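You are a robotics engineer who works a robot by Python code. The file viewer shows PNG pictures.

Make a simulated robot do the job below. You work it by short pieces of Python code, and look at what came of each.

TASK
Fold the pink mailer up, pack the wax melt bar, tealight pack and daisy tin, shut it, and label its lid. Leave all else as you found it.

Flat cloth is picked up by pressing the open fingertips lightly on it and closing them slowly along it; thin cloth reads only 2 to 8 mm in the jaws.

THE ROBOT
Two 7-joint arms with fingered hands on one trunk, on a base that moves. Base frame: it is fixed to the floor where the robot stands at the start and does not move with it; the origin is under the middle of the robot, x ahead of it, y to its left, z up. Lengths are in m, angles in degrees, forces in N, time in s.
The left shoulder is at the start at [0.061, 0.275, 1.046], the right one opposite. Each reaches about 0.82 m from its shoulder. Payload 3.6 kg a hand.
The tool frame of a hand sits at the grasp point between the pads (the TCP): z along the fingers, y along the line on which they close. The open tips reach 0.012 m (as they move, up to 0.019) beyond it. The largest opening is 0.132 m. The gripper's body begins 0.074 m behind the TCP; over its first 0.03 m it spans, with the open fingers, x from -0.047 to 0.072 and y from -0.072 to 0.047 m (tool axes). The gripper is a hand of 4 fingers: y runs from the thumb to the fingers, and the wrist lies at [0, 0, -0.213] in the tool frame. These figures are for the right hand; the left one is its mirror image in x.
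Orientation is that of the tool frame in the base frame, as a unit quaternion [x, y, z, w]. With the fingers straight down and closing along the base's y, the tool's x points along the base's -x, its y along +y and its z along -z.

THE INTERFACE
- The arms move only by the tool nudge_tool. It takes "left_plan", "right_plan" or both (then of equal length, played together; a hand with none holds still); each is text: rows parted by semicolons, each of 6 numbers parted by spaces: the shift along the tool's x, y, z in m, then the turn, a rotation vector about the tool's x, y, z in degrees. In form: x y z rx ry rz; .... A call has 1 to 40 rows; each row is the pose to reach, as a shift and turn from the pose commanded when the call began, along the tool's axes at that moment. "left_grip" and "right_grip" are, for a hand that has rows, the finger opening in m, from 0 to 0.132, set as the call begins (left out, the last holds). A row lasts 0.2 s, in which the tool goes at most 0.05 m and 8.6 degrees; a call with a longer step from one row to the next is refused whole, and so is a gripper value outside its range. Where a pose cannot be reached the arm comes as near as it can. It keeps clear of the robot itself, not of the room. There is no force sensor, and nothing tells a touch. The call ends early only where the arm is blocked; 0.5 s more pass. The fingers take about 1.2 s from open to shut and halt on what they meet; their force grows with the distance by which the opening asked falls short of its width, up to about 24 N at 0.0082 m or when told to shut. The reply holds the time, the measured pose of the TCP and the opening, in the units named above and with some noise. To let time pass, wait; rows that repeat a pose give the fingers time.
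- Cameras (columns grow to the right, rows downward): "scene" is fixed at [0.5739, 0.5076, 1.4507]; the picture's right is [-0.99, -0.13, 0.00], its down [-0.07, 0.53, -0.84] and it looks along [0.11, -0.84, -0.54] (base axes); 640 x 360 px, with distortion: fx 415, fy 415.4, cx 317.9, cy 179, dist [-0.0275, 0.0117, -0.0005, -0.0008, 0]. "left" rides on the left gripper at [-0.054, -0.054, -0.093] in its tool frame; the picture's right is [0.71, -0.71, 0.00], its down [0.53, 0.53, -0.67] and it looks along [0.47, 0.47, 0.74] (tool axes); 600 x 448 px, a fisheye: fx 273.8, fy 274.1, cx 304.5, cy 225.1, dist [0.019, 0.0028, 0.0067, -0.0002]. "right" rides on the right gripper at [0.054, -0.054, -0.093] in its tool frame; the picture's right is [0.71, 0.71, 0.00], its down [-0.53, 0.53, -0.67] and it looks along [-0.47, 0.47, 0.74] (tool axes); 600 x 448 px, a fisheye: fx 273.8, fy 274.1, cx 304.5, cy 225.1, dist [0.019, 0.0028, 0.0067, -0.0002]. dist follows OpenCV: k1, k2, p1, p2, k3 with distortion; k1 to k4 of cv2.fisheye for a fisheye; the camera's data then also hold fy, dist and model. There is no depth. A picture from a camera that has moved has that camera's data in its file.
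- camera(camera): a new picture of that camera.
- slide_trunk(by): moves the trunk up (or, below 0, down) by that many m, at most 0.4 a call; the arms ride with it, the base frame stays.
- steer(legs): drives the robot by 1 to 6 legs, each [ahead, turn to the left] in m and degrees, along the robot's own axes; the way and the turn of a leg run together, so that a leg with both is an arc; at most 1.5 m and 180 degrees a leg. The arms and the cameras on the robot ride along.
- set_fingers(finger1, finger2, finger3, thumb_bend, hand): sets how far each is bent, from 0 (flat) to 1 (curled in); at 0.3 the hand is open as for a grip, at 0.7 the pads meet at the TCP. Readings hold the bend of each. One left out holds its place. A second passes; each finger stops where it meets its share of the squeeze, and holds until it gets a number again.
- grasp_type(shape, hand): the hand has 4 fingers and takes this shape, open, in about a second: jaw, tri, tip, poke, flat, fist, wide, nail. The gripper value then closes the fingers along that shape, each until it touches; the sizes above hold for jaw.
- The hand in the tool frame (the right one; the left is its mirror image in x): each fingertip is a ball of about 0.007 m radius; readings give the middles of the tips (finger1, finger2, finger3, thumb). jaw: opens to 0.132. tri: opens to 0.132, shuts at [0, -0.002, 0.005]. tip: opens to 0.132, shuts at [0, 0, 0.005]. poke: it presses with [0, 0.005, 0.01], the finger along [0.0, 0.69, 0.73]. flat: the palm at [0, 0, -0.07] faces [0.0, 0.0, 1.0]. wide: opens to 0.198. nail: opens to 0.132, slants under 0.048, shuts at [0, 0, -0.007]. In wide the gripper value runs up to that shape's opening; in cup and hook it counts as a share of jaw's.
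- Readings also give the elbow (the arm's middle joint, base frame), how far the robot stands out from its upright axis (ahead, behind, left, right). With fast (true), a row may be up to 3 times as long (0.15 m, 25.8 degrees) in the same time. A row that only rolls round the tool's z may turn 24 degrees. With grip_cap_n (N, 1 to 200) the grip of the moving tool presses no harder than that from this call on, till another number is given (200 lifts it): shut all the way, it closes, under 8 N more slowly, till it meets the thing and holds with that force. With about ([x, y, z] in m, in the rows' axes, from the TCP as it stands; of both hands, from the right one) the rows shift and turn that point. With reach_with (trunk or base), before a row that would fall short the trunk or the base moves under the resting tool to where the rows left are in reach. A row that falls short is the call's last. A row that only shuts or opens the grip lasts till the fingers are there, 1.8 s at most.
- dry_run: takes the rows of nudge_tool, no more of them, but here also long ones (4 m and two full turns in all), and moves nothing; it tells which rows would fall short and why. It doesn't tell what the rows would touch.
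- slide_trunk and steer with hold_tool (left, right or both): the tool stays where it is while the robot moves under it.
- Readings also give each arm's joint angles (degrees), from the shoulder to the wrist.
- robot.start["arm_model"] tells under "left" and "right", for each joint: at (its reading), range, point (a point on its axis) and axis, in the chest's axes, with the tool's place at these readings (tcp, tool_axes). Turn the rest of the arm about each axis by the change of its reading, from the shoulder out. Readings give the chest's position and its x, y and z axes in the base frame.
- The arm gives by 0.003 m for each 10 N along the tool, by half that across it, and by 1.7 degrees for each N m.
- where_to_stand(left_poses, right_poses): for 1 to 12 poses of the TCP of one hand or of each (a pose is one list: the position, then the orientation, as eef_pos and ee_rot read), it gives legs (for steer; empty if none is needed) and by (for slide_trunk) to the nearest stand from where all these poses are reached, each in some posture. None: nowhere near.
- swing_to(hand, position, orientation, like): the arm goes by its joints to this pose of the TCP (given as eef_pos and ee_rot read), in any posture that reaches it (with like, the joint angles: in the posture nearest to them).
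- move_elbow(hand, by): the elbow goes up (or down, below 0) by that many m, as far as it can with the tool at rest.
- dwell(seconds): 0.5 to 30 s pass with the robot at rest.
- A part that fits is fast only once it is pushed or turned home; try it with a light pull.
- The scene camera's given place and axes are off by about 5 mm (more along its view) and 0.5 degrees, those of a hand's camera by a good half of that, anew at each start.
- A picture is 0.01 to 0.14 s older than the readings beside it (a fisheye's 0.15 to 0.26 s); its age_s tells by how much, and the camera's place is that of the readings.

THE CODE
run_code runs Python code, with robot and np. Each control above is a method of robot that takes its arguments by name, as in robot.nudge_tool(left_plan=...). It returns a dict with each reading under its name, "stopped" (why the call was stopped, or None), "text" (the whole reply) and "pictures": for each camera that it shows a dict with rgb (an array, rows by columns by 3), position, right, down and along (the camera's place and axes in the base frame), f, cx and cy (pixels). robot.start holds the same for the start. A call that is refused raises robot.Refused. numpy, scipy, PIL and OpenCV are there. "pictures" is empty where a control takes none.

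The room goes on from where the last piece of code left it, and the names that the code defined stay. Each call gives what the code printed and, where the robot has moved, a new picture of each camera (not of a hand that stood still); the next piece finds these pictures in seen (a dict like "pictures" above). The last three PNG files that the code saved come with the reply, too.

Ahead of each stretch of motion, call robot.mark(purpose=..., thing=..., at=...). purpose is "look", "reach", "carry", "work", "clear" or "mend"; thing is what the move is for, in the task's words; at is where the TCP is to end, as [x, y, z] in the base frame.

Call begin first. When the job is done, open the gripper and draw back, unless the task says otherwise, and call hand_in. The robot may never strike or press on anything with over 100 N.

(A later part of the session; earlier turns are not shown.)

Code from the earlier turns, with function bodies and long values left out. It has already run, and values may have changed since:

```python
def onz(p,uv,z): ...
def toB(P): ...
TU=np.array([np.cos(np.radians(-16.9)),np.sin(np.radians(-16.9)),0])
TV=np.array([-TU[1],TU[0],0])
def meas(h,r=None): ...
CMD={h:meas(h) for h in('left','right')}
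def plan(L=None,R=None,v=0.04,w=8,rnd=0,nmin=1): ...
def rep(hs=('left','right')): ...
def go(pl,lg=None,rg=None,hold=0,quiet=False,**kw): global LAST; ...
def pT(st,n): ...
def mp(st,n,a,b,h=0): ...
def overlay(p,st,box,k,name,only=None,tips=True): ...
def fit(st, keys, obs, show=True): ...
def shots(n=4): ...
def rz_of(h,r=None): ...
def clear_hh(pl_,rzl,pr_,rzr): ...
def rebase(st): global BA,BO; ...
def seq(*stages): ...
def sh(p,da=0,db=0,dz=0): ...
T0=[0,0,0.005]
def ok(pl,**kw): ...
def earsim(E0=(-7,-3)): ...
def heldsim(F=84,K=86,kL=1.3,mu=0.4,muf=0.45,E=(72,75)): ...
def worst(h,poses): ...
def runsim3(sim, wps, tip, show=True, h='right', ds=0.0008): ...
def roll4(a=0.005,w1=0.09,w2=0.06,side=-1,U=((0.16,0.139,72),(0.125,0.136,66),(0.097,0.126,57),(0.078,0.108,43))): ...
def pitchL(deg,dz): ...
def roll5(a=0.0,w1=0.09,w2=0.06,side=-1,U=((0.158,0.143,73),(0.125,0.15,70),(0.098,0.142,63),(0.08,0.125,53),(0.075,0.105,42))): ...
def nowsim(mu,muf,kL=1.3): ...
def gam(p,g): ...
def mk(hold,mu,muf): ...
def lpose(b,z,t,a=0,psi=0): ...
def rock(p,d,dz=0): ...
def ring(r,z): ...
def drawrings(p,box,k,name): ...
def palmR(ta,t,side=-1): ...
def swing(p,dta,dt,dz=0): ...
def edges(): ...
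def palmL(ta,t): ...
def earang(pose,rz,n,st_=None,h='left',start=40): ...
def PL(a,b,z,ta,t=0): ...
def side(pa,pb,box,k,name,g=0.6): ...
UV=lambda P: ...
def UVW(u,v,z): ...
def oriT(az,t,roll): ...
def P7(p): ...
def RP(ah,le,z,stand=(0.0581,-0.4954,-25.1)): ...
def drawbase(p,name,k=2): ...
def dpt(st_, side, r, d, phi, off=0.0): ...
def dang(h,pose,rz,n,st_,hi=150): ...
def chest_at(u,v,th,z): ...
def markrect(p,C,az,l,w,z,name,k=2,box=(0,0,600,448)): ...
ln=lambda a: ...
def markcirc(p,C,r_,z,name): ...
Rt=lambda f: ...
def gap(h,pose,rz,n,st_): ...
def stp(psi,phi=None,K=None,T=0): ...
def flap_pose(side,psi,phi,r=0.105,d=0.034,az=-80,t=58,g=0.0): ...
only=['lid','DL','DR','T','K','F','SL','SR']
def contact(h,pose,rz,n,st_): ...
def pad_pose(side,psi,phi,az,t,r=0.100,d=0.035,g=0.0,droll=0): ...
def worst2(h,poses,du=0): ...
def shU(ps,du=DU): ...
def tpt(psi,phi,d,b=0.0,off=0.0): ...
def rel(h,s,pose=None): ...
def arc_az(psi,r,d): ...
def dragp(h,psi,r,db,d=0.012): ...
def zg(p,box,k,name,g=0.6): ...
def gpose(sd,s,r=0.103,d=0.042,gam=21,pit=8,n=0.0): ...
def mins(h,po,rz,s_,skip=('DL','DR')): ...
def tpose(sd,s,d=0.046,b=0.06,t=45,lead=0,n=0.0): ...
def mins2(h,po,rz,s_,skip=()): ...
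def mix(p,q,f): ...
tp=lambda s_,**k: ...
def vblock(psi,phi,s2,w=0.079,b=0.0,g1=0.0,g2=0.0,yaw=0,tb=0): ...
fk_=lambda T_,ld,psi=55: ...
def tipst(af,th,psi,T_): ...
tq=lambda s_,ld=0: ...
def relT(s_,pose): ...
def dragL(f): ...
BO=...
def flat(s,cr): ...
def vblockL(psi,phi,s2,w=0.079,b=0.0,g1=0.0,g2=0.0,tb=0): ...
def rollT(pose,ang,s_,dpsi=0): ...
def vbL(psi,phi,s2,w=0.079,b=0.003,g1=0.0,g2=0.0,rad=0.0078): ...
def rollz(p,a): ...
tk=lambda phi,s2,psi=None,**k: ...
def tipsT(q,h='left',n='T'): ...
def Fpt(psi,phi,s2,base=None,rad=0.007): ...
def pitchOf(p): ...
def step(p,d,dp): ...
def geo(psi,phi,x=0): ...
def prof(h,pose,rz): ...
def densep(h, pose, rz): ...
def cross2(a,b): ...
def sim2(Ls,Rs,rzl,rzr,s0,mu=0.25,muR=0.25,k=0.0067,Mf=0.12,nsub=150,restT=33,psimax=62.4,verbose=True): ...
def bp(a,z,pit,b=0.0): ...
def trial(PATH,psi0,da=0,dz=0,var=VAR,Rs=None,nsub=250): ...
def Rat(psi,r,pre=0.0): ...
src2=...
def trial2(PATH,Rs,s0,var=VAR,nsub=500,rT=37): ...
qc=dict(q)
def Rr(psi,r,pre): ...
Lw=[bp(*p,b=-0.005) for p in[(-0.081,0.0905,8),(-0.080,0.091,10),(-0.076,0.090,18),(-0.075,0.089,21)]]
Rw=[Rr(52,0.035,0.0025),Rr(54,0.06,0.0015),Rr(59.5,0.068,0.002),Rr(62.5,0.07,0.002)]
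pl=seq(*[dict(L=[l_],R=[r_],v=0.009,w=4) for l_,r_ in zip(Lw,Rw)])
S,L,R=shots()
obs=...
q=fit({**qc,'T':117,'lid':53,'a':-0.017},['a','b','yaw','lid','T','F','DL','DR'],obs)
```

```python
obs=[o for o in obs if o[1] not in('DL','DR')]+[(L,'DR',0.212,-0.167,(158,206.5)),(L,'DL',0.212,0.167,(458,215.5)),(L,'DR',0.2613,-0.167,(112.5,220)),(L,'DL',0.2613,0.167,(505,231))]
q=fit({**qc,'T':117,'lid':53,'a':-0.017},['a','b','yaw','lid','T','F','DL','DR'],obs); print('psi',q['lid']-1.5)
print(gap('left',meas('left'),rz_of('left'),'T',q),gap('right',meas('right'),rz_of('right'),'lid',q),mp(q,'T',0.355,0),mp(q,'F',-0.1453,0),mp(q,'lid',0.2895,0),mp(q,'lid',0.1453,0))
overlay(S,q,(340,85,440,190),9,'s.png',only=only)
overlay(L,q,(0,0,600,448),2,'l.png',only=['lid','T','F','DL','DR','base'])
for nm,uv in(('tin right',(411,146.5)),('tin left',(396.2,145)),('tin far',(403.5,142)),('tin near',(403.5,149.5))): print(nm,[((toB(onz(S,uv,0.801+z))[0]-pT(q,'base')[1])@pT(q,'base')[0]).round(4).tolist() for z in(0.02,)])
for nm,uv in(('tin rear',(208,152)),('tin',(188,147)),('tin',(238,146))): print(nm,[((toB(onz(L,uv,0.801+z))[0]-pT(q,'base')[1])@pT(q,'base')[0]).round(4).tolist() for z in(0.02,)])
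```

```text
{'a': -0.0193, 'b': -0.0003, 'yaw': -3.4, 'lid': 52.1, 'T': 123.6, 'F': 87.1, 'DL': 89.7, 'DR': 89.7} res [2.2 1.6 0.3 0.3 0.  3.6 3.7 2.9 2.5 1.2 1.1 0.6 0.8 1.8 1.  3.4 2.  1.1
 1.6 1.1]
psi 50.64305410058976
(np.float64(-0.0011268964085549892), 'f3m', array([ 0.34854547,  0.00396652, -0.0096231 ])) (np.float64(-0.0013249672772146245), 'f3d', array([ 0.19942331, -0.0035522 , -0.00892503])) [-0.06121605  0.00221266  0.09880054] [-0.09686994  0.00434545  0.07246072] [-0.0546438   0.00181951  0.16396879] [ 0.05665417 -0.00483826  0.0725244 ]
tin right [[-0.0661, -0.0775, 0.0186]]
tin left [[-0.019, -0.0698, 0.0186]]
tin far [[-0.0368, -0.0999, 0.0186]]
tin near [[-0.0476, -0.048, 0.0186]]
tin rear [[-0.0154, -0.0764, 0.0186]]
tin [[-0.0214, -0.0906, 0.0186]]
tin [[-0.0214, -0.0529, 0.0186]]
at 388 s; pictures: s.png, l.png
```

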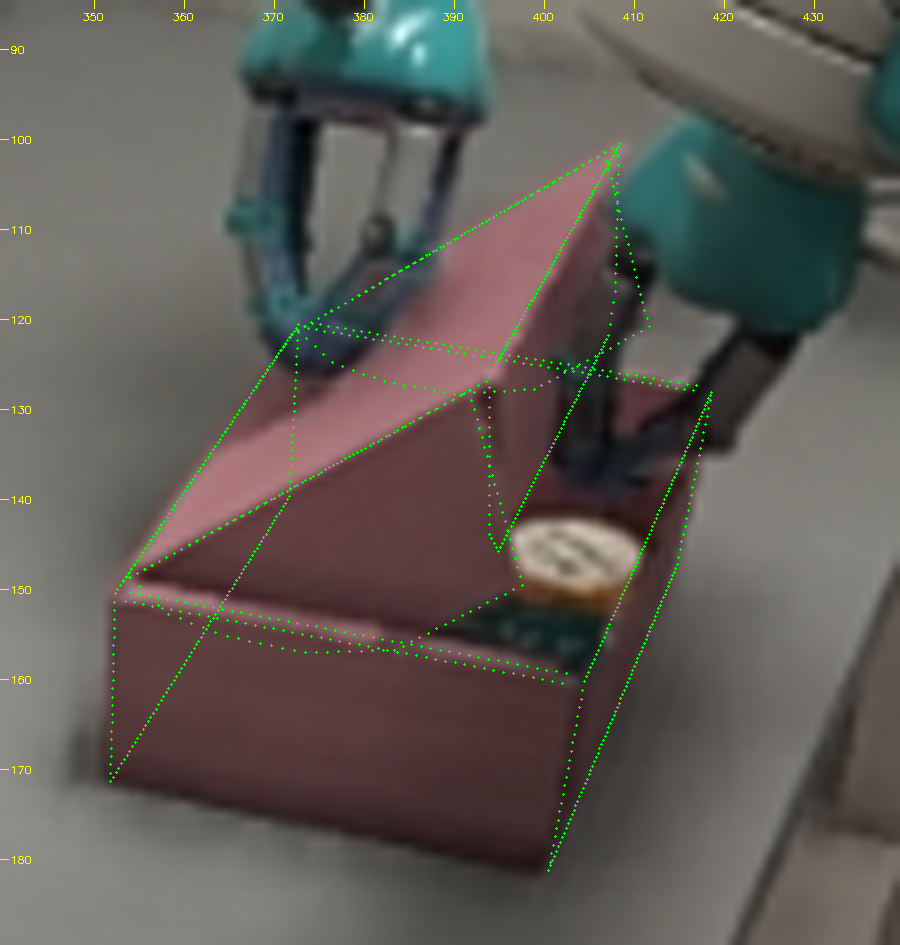

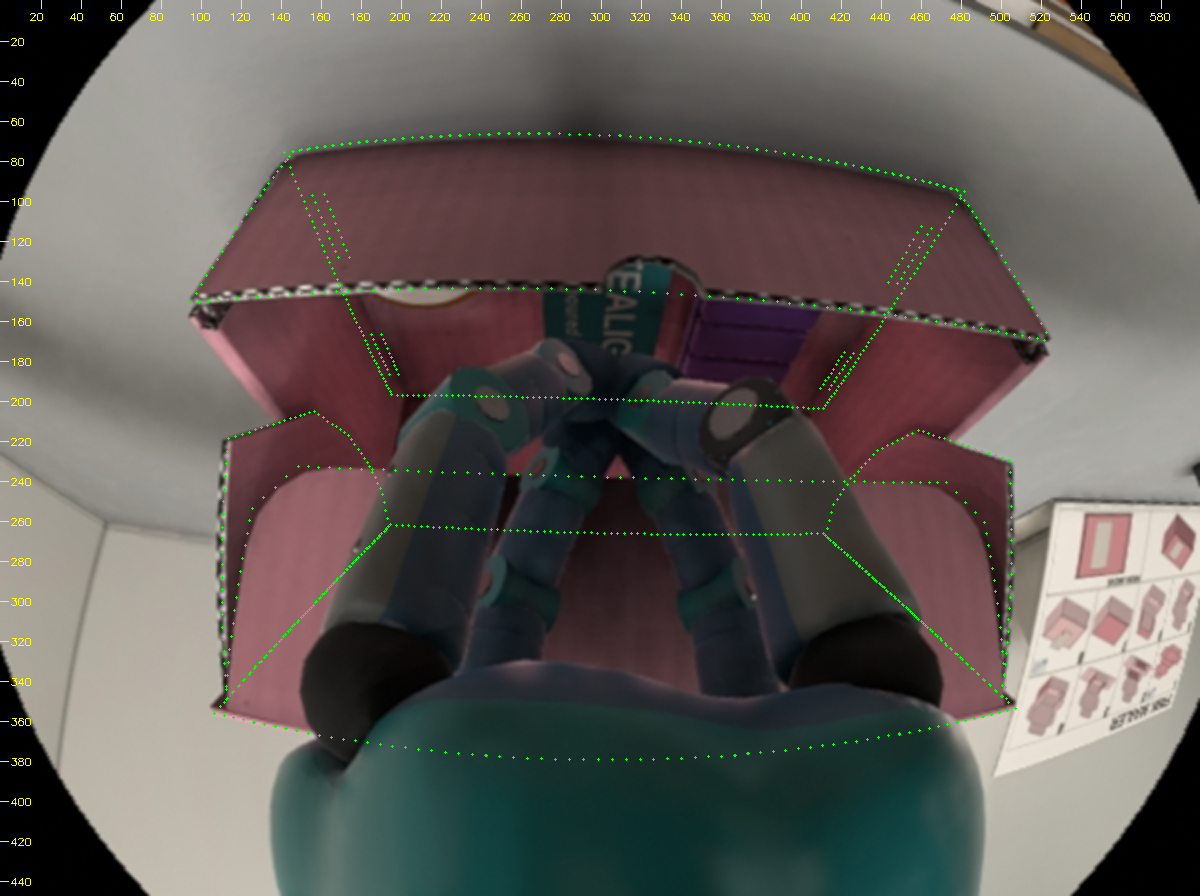

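```python
st=rebase(q); qc=dict(st); print(BO@TU,BO@TV)
HG=mp(qc,'lid',0.1453,0)[[0,2]]; WT=mp(qc,'F',-0.1453,0)[[0,2]]; WB=mp(qc,'F',-0.0742,0)[[0,2]]
src3=src2.replace("g=D-ra-0.00075;","sg=np.where((pn=='lid')&(t>0)&(t<1)&((A-Pc)@np.array([d[1],-d[0]])<0),-1,1); D=D*sg; g=D-ra-0.00075;"); exec(src3)
rzR=rz_of('right'); rzB=rz_of('left')
Rm_=meas('right'); Rc=CMD['right']; Lc=CMD['left']
A,ra=densep('right',Rc,rzR); p_=np.radians(50.6); nl=np.array([np.cos(p_),np.sin(p_)]); i=((A-HG)@nl-ra).argmin(); ball=A[i].copy()
print('cmd ball',ball,'gap',(ball-HG)@nl-ra[i]-0.00075,'r',(ball-HG)@[-np.sin(p_),np.cos(p_)],'L cmd',toB(Lc[0]+Lc[1]@T0),'R b',toB(Rc[0]))
def Rarc(dpsi,da=0,dz=0):
    c,s_=np.cos(np.radians(dpsi)),np.sin(np.radians(dpsi)); v_=ball-HG; d=np.array([c*v_[0]-s_*v_[1],s_*v_[0]+c*v_[1]])-v_; return sh(Rc,d[0]+da,0,d[1]+dz)
def trial3(PATH,Rs,s0,var,nsub=700,rT=61):
    Ls=[bp(*p) for p in PATH]
    for mu,Mf,kl,k in var:
        o=sim2(Ls,[sh(r_,0,0,-0.001) for r_ in Rs],[rzB]*len(Ls),rzR,s0,mu=mu,muR=mu,Mf=Mf,kl=kl,k=k,nsub=nsub,restT=rT,verbose=False)
        print(mu,Mf,kl,' '.join('(%.0f,%.0f,%.0f|%.0f,%.0f)'%(a,b,c*1000,(geo(a,b,c)[2][0]-WT[0]-c)*1000,(geo(a,b,c)[2][1]-WT[1])*1000) for a,b,c in o))
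VAR=[(0.5,0.05,0.0035,0.0067),(0.9,0.03,0.002,0.005),(0.9,0.03,0.002,0.0067),(1.2,0.03,0.002,0.004)]
l0=toB(Lc[0]+Lc[1]@T0); l0=(l0[0],l0[2],21)
print('level'); trial3([l0,l0,(-0.062,0.089,22),(-0.068,0.089,24),(-0.073,0.088,26),(-0.077,0.088,28)],[Rarc(0),Rarc(0),Rarc(4),Rarc(9),Rarc(14),Rarc(19)],(50.6,123.6,0),VAR)
print('rise'); trial3([l0,l0,(-0.064,0.105,22),(-0.067,0.115,24),(-0.070,0.102,26),(-0.077,0.088,28)],[Rarc(0),Rarc(0),Rarc(2),Rarc(4),Rarc(9),Rarc(15)],(50.6,123.6,0),VAR)
```

```text
0.6710377873991338 -0.48626035434392567
cmd ball [0.03809078 0.10942365] gap -0.0035376814553980587 r 0.05276208236492433 L cmd [-0.05534841 -0.00802286  0.089     ] R b [ 0.04155255 -0.00332894  0.11617901]
level
0.5 0.05 0.0035 (87,87,-3|4,-58) (87,87,-3|4,-58) (87,87,-3|4,-59) (87,87,-3|4,-59) (87,87,-3|4,-59)
0.9 0.03 0.002 (87,88,-2|4,-58) (87,87,-2|4,-58) (87,87,-2|4,-59) (87,87,-2|4,-59) (87,87,-2|4,-59)
0.9 0.03 0.002 (87,87,-3|4,-58) (88,87,-3|4,-59) (88,87,-3|4,-60) (88,86,-3|4,-61) (89,86,-3|4,-62)
1.2 0.03 0.002 (87,88,-2|4,-58) (87,88,-2|4,-58) (87,87,-2|4,-59) (87,87,-2|4,-59) (87,87,-2|4,-59)
rise
0.5 0.05 0.0035 (87,87,-3|4,-58) (87,87,-3|4,-58) (87,87,-3|4,-58) (87,87,-3|4,-58) (87,87,-3|4,-58)
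0.9 0.03 0.002 (87,88,-2|4,-58) (87,88,-2|4,-58) (87,88,-2|4,-58) (87,88,-2|4,-58) (87,88,-2|4,-58)
0.9 0.03 0.002 (87,87,-3|4,-58) (88,87,-3|4,-59) (88,87,-3|4,-60) (88,86,-3|4,-61) (89,86,-3|4,-62)
1.2 0.03 0.002 (87,88,-2|4,-58) (87,88,-2|4,-58) (87,88,-2|4,-58) (87,88,-2|4,-58) (87,88,-2|4,-58)
at 388 s; pictures: none, as the robot has not moved
```

```python
src3=src3.replace("(pn=='lid')&(t>0)","(pn=='lid' and nm=='R')&(t>0)"); exec(src3)
print('level'); trial3([l0,l0,(-0.062,0.089,22),(-0.068,0.089,24),(-0.073,0.088,26),(-0.077,0.088,28)],[Rarc(0),Rarc(0),Rarc(4),Rarc(9),Rarc(14),Rarc(19)],(50.6,123.6,0),VAR)
print('rise'); trial3([l0,l0,(-0.064,0.105,22),(-0.067,0.115,24),(-0.070,0.102,26),(-0.077,0.088,28)],[Rarc(0),Rarc(0),Rarc(2),Rarc(4),Rarc(9),Rarc(15)],(50.6,123.6,0),VAR)
```

```text
level
0.5 0.05 0.0035 (51,122,-0|33,26) (54,116,-0|26,21) (59,111,-0|19,9) (64,105,-0|12,-2) (69,98,-0|4,-13)
0.9 0.03 0.002 (51,122,-0|34,26) (53,117,-0|27,22) (59,112,-0|20,10) (64,106,-0|12,-1) (69,99,-0|5,-12)
0.9 0.03 0.002 (51,122,-0|33,26) (52,116,-0|26,25) (56,111,-0|20,18) (63,106,-0|12,2) (68,99,-0|5,-9)
1.2 0.03 0.002 (51,123,-0|34,26) (52,117,-1|27,24) (58,112,-1|21,12) (63,107,-1|14,1) (68,100,-1|7,-10)
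rise
0.5 0.05 0.0035 (51,122,-0|33,26) (53,112,-0|22,24) (55,105,-0|13,22) (60,105,-0|12,9) (66,99,-0|6,-6)
0.9 0.03 0.002 (51,122,-0|34,26) (52,113,-0|23,25) (54,106,-0|14,23) (60,106,-0|13,10) (66,100,-0|7,-4)
0.9 0.03 0.002 (51,122,-0|33,26) (51,112,-0|23,28) (53,105,-0|15,26) (58,106,-0|13,13) (65,100,-0|6,-2)
1.2 0.03 0.002 (51,123,-0|34,26) (52,113,-0|23,25) (54,106,-0|15,24) (59,107,-0|14,10) (65,101,-0|7,-4)
at 388 s; pictures: none, as the robot has not moved
```

```python
Lw=[bp(*p,b=-0.007) for p in[(-0.061,0.0895,22),(-0.066,0.0895,24),(-0.070,0.089,26),(-0.072,0.089,27)]]
Rw=[Rarc(4),Rarc(9),Rarc(14),Rarc(16)]
pl=seq(*[dict(L=[l_],R=[r_],v=0.003,w=4) for l_,r_ in zip(Lw,Rw)]); assert ok(pl); print(len(pl['left']))
robot.mark(purpose='work',thing='pink mailer (shut the lid)',at=pl['right'][-1][0].tolist())
go(pl)
S,L,R=shots()
q={**qc,'T':105,'lid':67}
overlay(S,q,(340,85,440,190),9,'s.png',only=only)
overlay(L,q,(0,0,600,448),2,'l.png',only=['lid','T','F'])
overlay(R,q,(0,0,600,448),2,'r.png',only=['lid','T','K'])
```

```text
7
t 390.2 stopped None
left B [-0.076  -0.0067  0.0924] err mm [-1.7  0.3 -1.1] deg 0.3 w 0.0001 jaw bend [0.7, 0.71, 0.7, 0.7] q [ 113.   23.  -90.  106. -101.   78. -114.] elbow v -0.226 z 1.179
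   tips tool [[-0.006, 0.0002, 0.0055], [0.0003, 0.0051, 0.0061], [0.0057, -0.0003, 0.0062], [-0.0001, -0.0026, 0.0053]]
   tips B [[-0.0772, -0.011, 0.0856], [-0.0698, -0.0101, 0.0887], [-0.0698, -0.0024, 0.0886], [-0.0753, -0.0049, 0.0868]]
right B [ 0.0352 -0.0029  0.1093] err mm [2.3 0.4 5. ] deg 0.3 w 0.0 jaw bend [0.71, 0.71, 0.7, 0.7] q [ 94.  39. -79.  77. -63.  63. -87.] elbow v -0.821 z 1.107
   tips tool [[0.0065, -0.0005, 0.0054], [0.0004, 0.0054, 0.0049], [-0.0049, -0.0005, 0.0058], [0.0002, -0.0037, 0.0058]]
   tips B [[0.0393, 0.0042, 0.1071], [0.0393, -0.0034, 0.1033], [0.0313, -0.0028, 0.1027], [0.0326, 0.0023, 0.1057]]
at 390 s; pictures: scene, right, left, s.png, l.png, r.png
```

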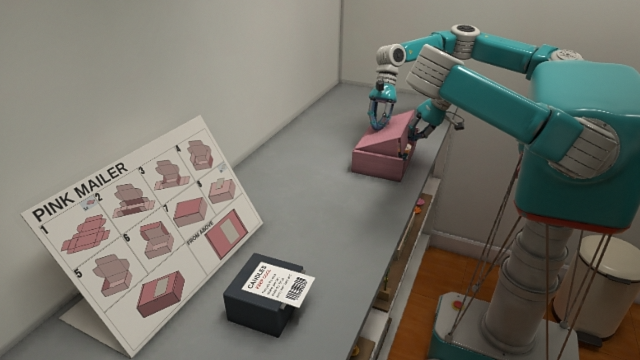

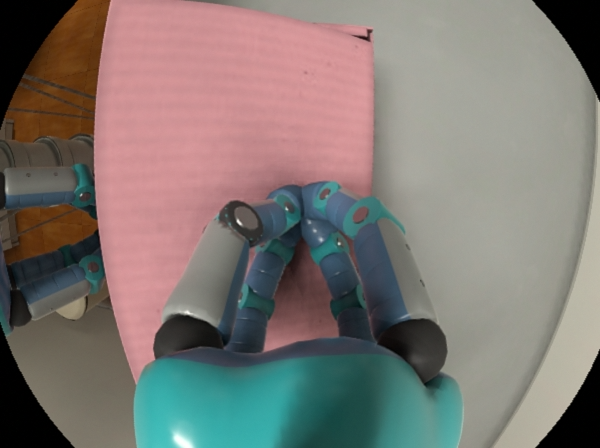

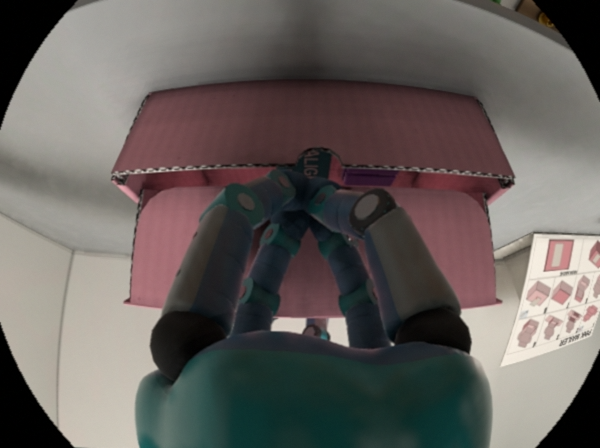

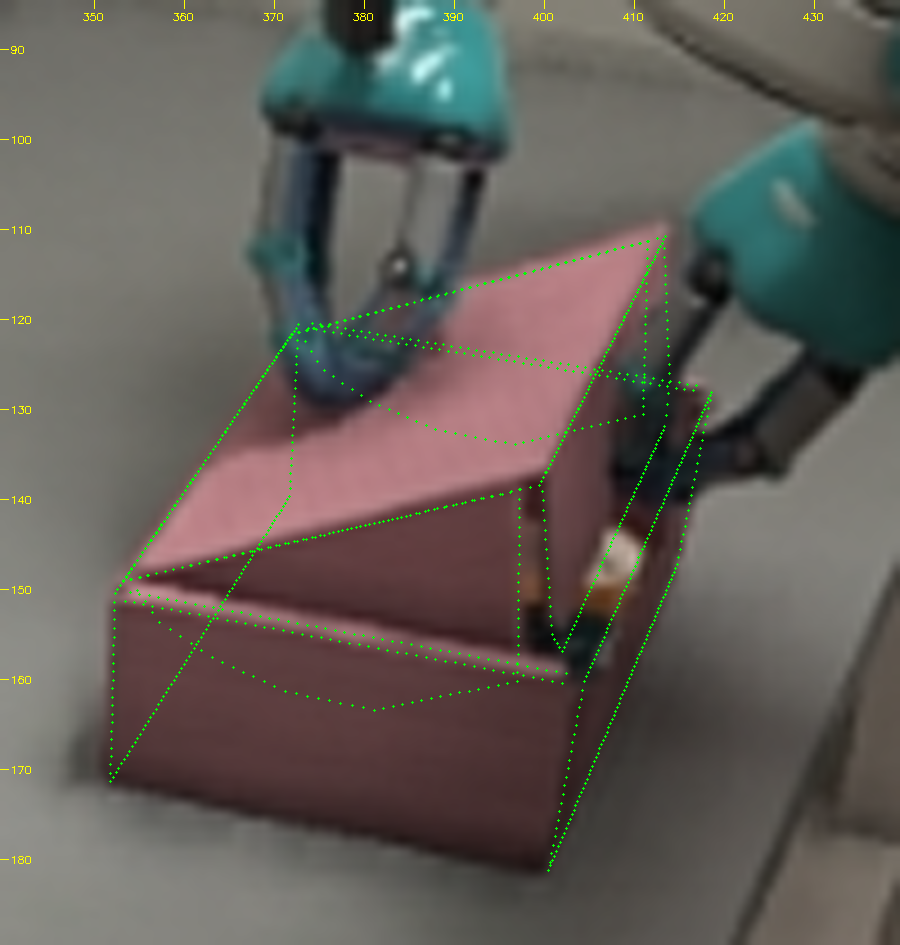

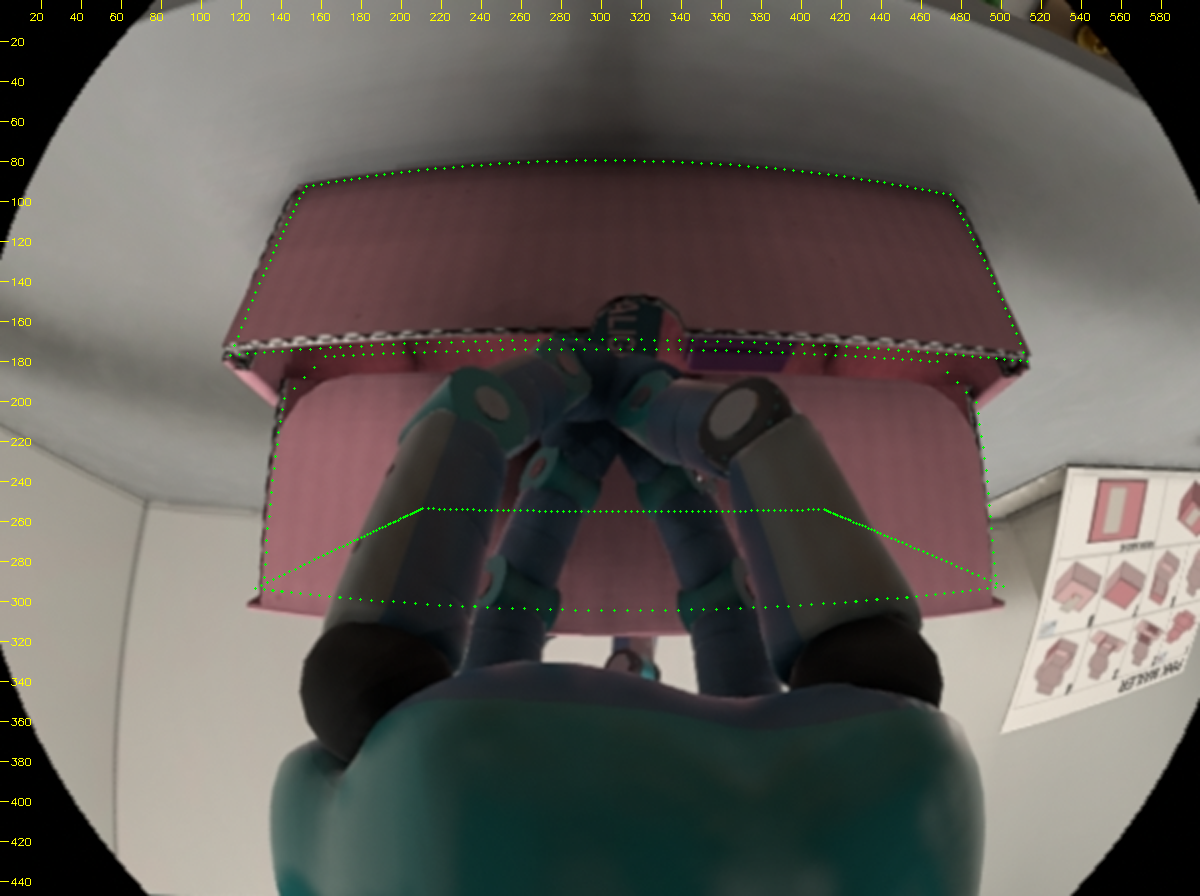

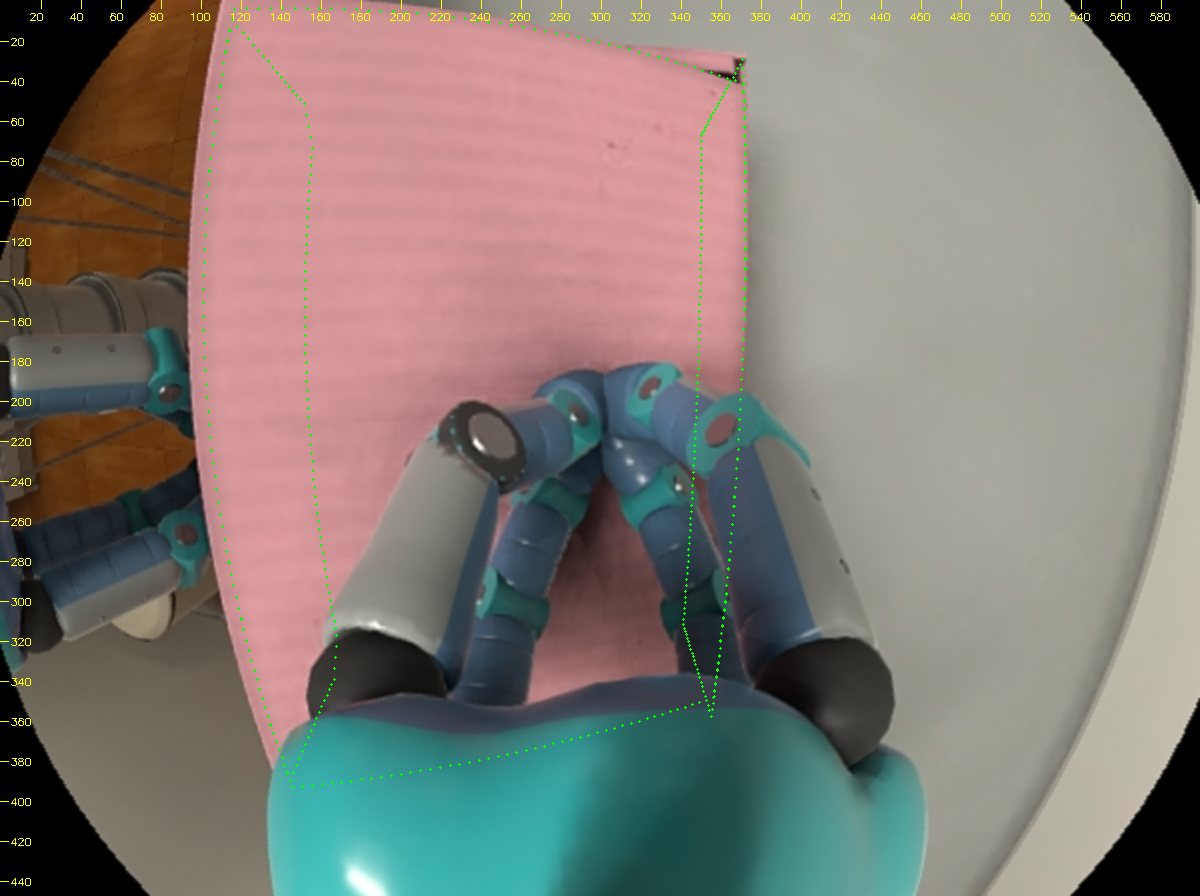

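```python
pl=seq(dict(L=[bp(-0.0735,0.089,27,b=-0.007)],R=[Rarc(19.5)],v=0.003),dict(L=[bp(-0.0755,0.089,27,b=-0.007)],R=[Rarc(23)],v=0.003),dict(L=[bp(-0.0765,0.089,27,b=-0.007)],R=[Rarc(23.5)]),dict(L=[bp(-0.086,0.089,27,b=-0.007),bp(-0.105,0.096,27,b=-0.007)],R=[Rarc(24)],v=0.008)); assert ok(pl); print(len(pl['left']))
robot.mark(purpose='work',thing='pink mailer (shut the lid)',at=pl['right'][-1][0].tolist())
go(pl)
S,L,R=shots()
q={**qc,'T':90,'lid':77}
overlay(S,q,(340,85,440,190),9,'s.png',only=only)
overlay(L,q,(0,0,600,448),2,'l.png',only=['lid','T','F'])
overlay(R,q,(0,0,600,448),2,'r.png',only=['lid','T','K'])
```

```text
9
t 393.1 stopped None
left B [-0.1082 -0.0083  0.0994] err mm [-0.9 -1.3 -1.1] deg 0.2 w 0.0001 jaw bend [0.7, 0.71, 0.7, 0.7] q [ 115.   22.  -89.  111. -100.   80. -108.] elbow v -0.234 z 1.188
   tips tool [[-0.006, 0.0002, 0.0055], [0.0003, 0.0051, 0.0061], [0.0057, -0.0003, 0.0062], [-0.0001, -0.0026, 0.0053]]
   tips B [[-0.1094, -0.0127, 0.0926], [-0.102, -0.0117, 0.0957], [-0.102, -0.0041, 0.0956], [-0.1075, -0.0066, 0.0938]]
right B [ 0.0319 -0.0031  0.101 ] err mm [2.1 0.3 3.5] deg 0.2 w 0.0 jaw bend [0.71, 0.71, 0.7, 0.7] q [ 94.  39. -79.  78. -64.  62. -86.] elbow v -0.825 z 1.104
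   tips tool [[0.0065, -0.0005, 0.0054], [0.0004, 0.0054, 0.0049], [-0.0049, -0.0005, 0.0058], [0.0002, -0.0037, 0.0058]]
   tips B [[0.036, 0.004, 0.0988], [0.036, -0.0036, 0.095], [0.0281, -0.0029, 0.0944], [0.0293, 0.0022, 0.0974]]
at 393 s; pictures: scene, right, left, s.png, l.png, r.png
```

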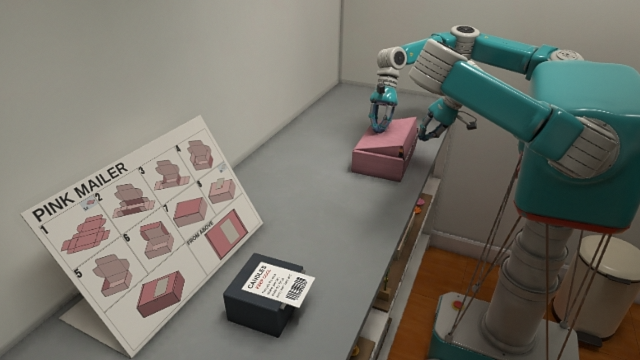

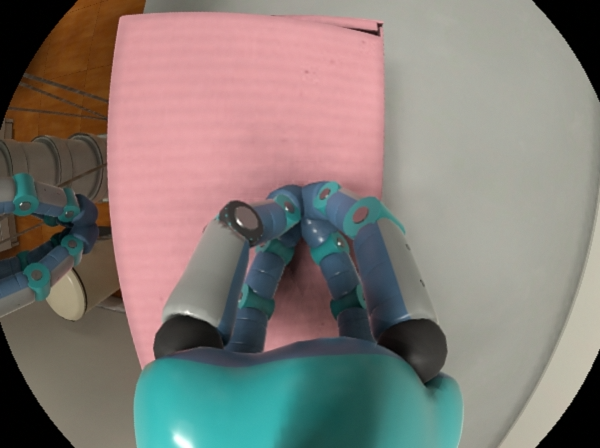

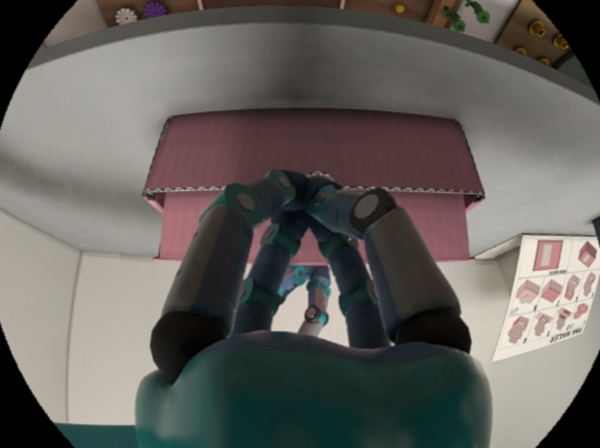

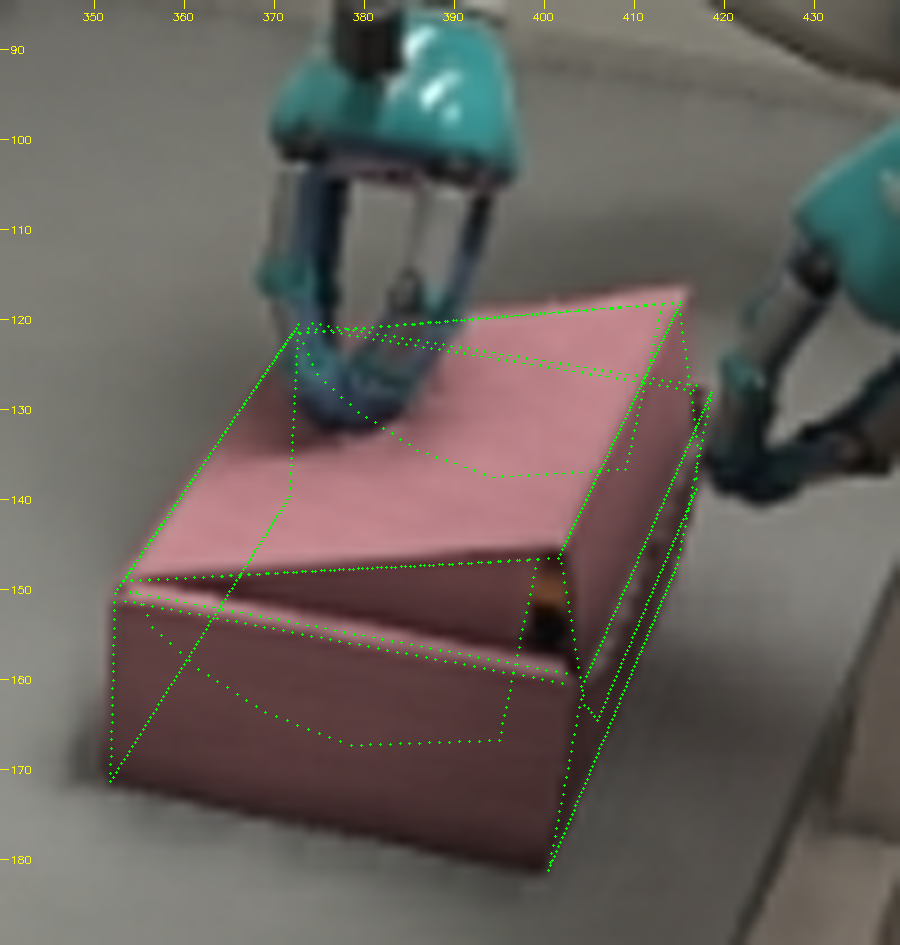

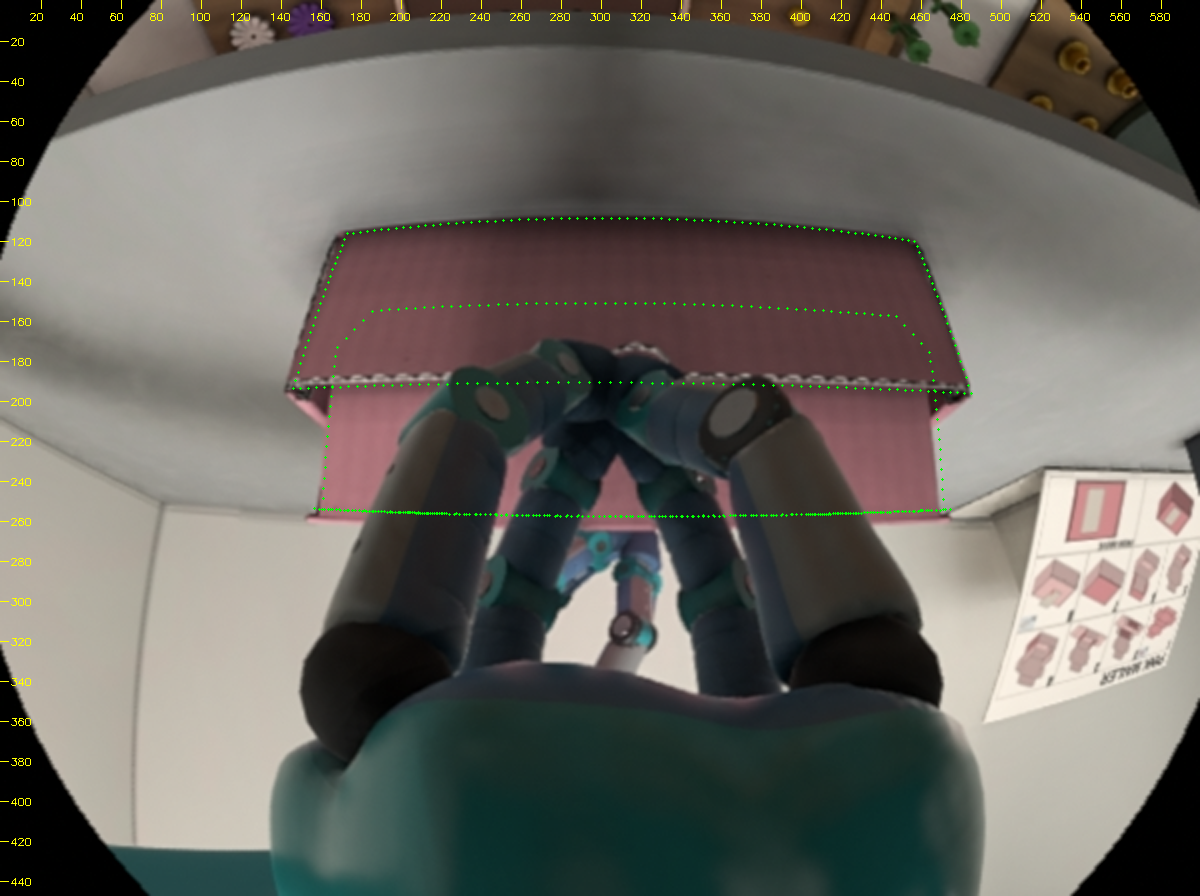

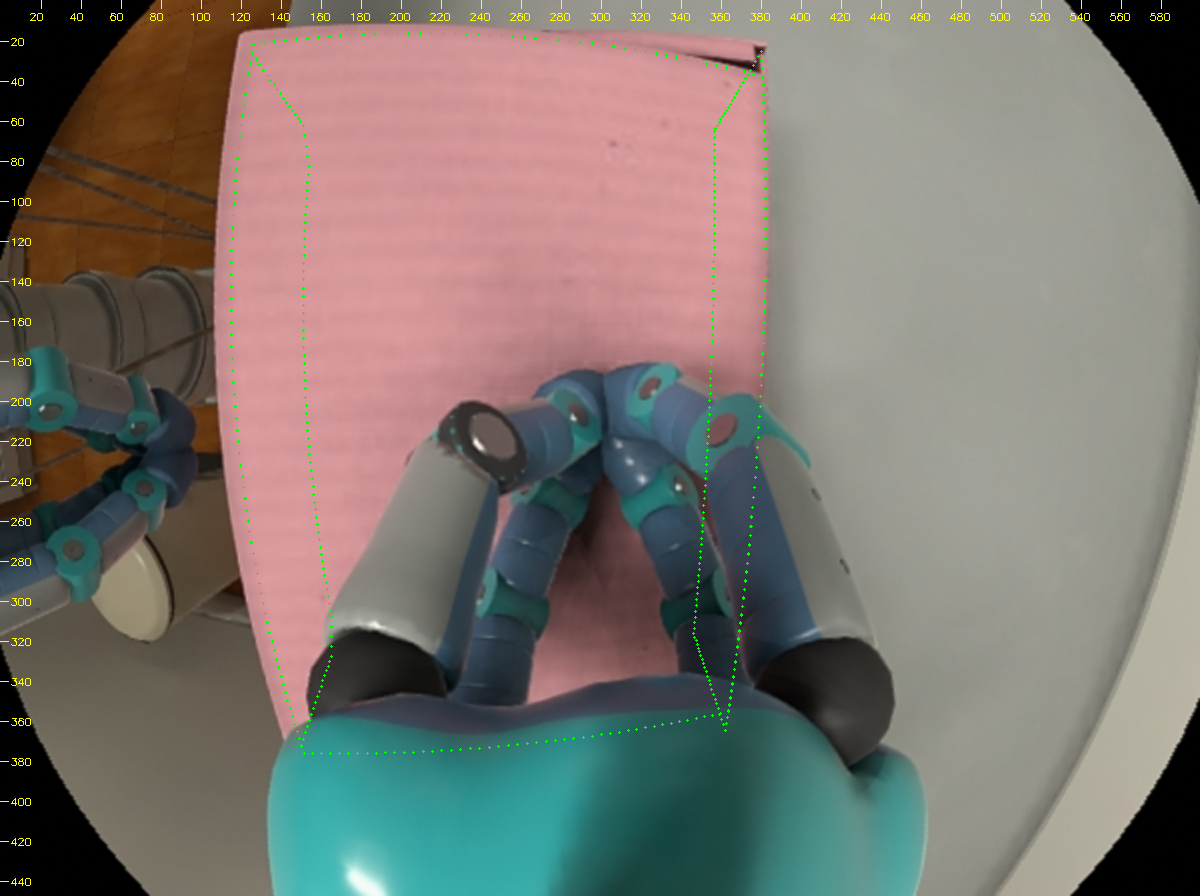

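```python
pl=plan(R=[Rarc(d) for d in(28,32,36,39.5)],v=0.003); assert ok(pl); print(len(pl['right']))
robot.mark(purpose='work',thing='pink mailer (shut the lid)',at=pl['right'][-1][0].tolist())
go(pl)
S,L,R=shots()
q={**qc,'T':87,'lid':91.5}
overlay(S,q,(340,85,440,190),9,'s.png',only=only)
overlay(L,q,(0,0,600,448),2,'l.png',only=['lid','T','F'])
overlay(R,q,(0,0,600,448),2,'r.png',only=['lid','T','K'])
```

```text
5
t 394.4 stopped None
right B [ 0.0272 -0.0037  0.091 ] err mm [ 0.4 -0.3  7.4] deg 0.5 w 0.0 jaw bend [0.71, 0.71, 0.71, 0.7] q [ 93.  39. -80.  80. -65.  60. -85.] elbow v -0.828 z 1.100
   tips tool [[0.0065, -0.0005, 0.0054], [0.0004, 0.0054, 0.0049], [-0.0049, -0.0005, 0.0058], [0.0005, -0.0047, 0.0058]]
   tips B [[0.0313, 0.0034, 0.0889], [0.0313, -0.0042, 0.085], [0.0234, -0.0035, 0.0844], [0.0241, 0.0024, 0.0878]]
at 394 s; pictures: scene, right, s.png, l.png, r.png
```

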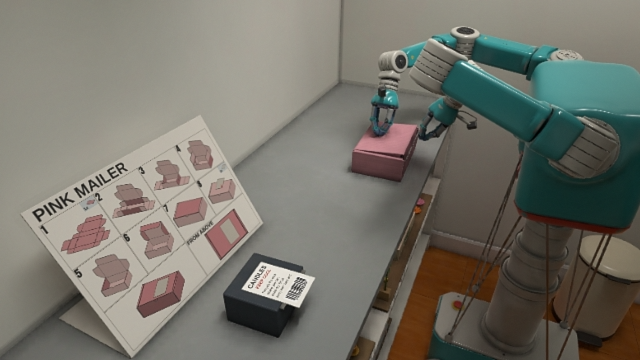

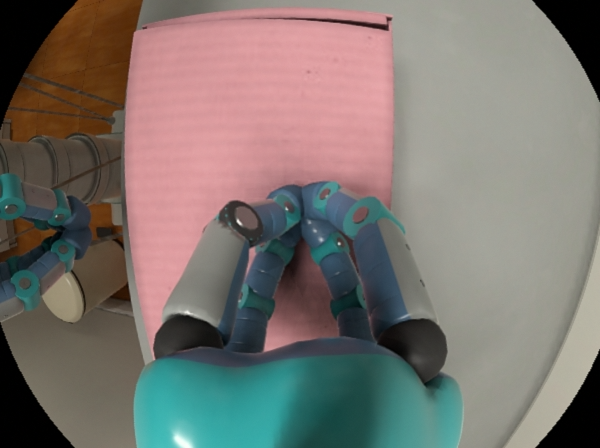

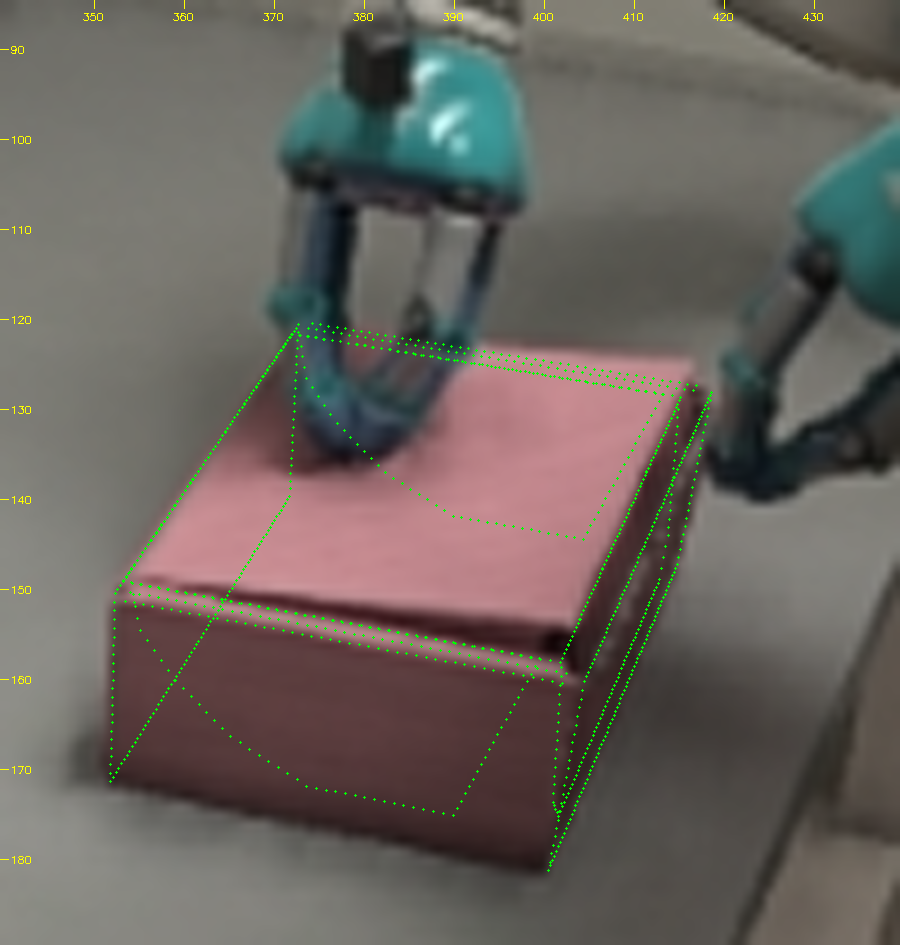

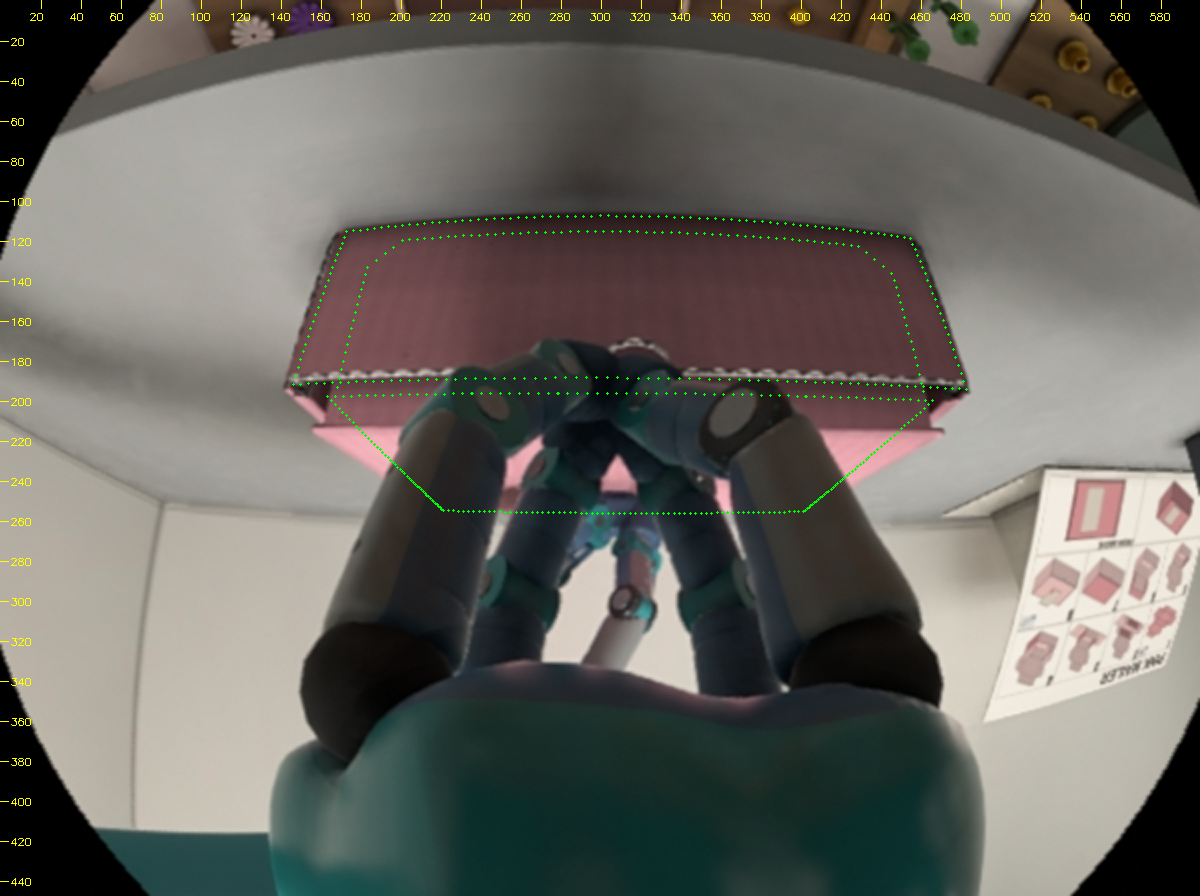

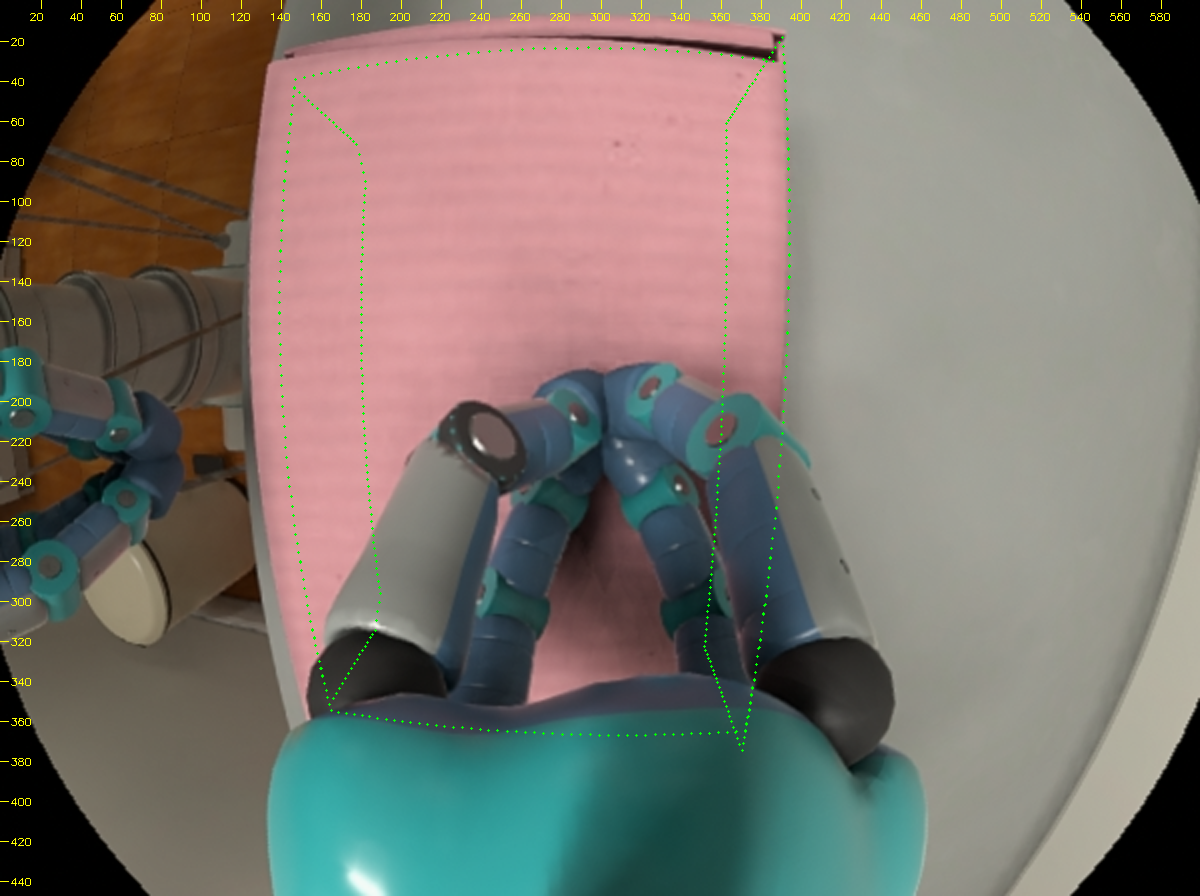

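```python
obs=[(L,'lid',0.2895,-0.104,(156.5,212)),(L,'lid',0.2895,0.104,(471,215)),
(L,'F',-0.0742,-0.1128,(170,115.5)),(L,'F',-0.0742,0.1128,(457,119.5)),(L,'F',-0.1453,-0.1128,(144,189)),(L,'F',-0.1453,0.1128,(483,192.5)),(S,'lid',0.2895,0.104,(403,153.7)),(S,'lid',0.2895,-0.104,(416.5,124.5)),(S,'OL',0.0755,0.1163,(351,171.2)),(S,'OL',-0.0755,0.1163,(400.3,181.5)),(R,'lid',0.1453,0.104,(389,30)),(R,'lid',0.2895,0.104,(134,32)),(R,'lid',(0.2895,0.1),(0.2895,-0.1),(125,150)),(R,'lid',(0.2895,0.1),(0.2895,-0.1),(143,310))]
q=fit({**qc,'T':88,'lid':86},['a','b','yaw','lid','F'],obs); print('psi',q['lid']-1.5,'crease',mp(q,'lid',0.2895,0).round(4),'wall top',mp(q,'F',-0.1453,0).round(4),'T tip',mp(q,'T',0.355,0).round(4),'DR low',mp(q,'DR',0.2613,-0.167).round(4))
print(gap('right',meas('right'),rz_of('right'),'lid',q))
print(clear_hh(bp(-0.054,0.086,22,b=-0.005),rzB,CMD['right'],rzR))
zg(L,(130,160,250,240),8,'a.png'); zg(L,(400,160,500,240),8,'b.png')
```

```text
{'a': -0.0021, 'b': -0.0005, 'yaw': -0.0, 'lid': 86.7, 'F': 86.9} res [2.1 1.  2.5 3.  0.9 0.9 0.7 0.8 1.  1.2 1.4 1.1 0.4 0.8]
psi 85.19234829349071 crease [-0.0697 -0.0004  0.0846] wall top [-0.0802 -0.0004  0.0724] T tip [-0.0775 -0.0004  0.0196] DR low [-0.047  -0.1048  0.0195]
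(np.float64(-0.002800484312514611), 'f3d', array([ 0.19630715, -0.00326859, -0.00744952]))
(0.0327, 'f2p', 'palm')
at 394 s; pictures: a.png, b.png
```

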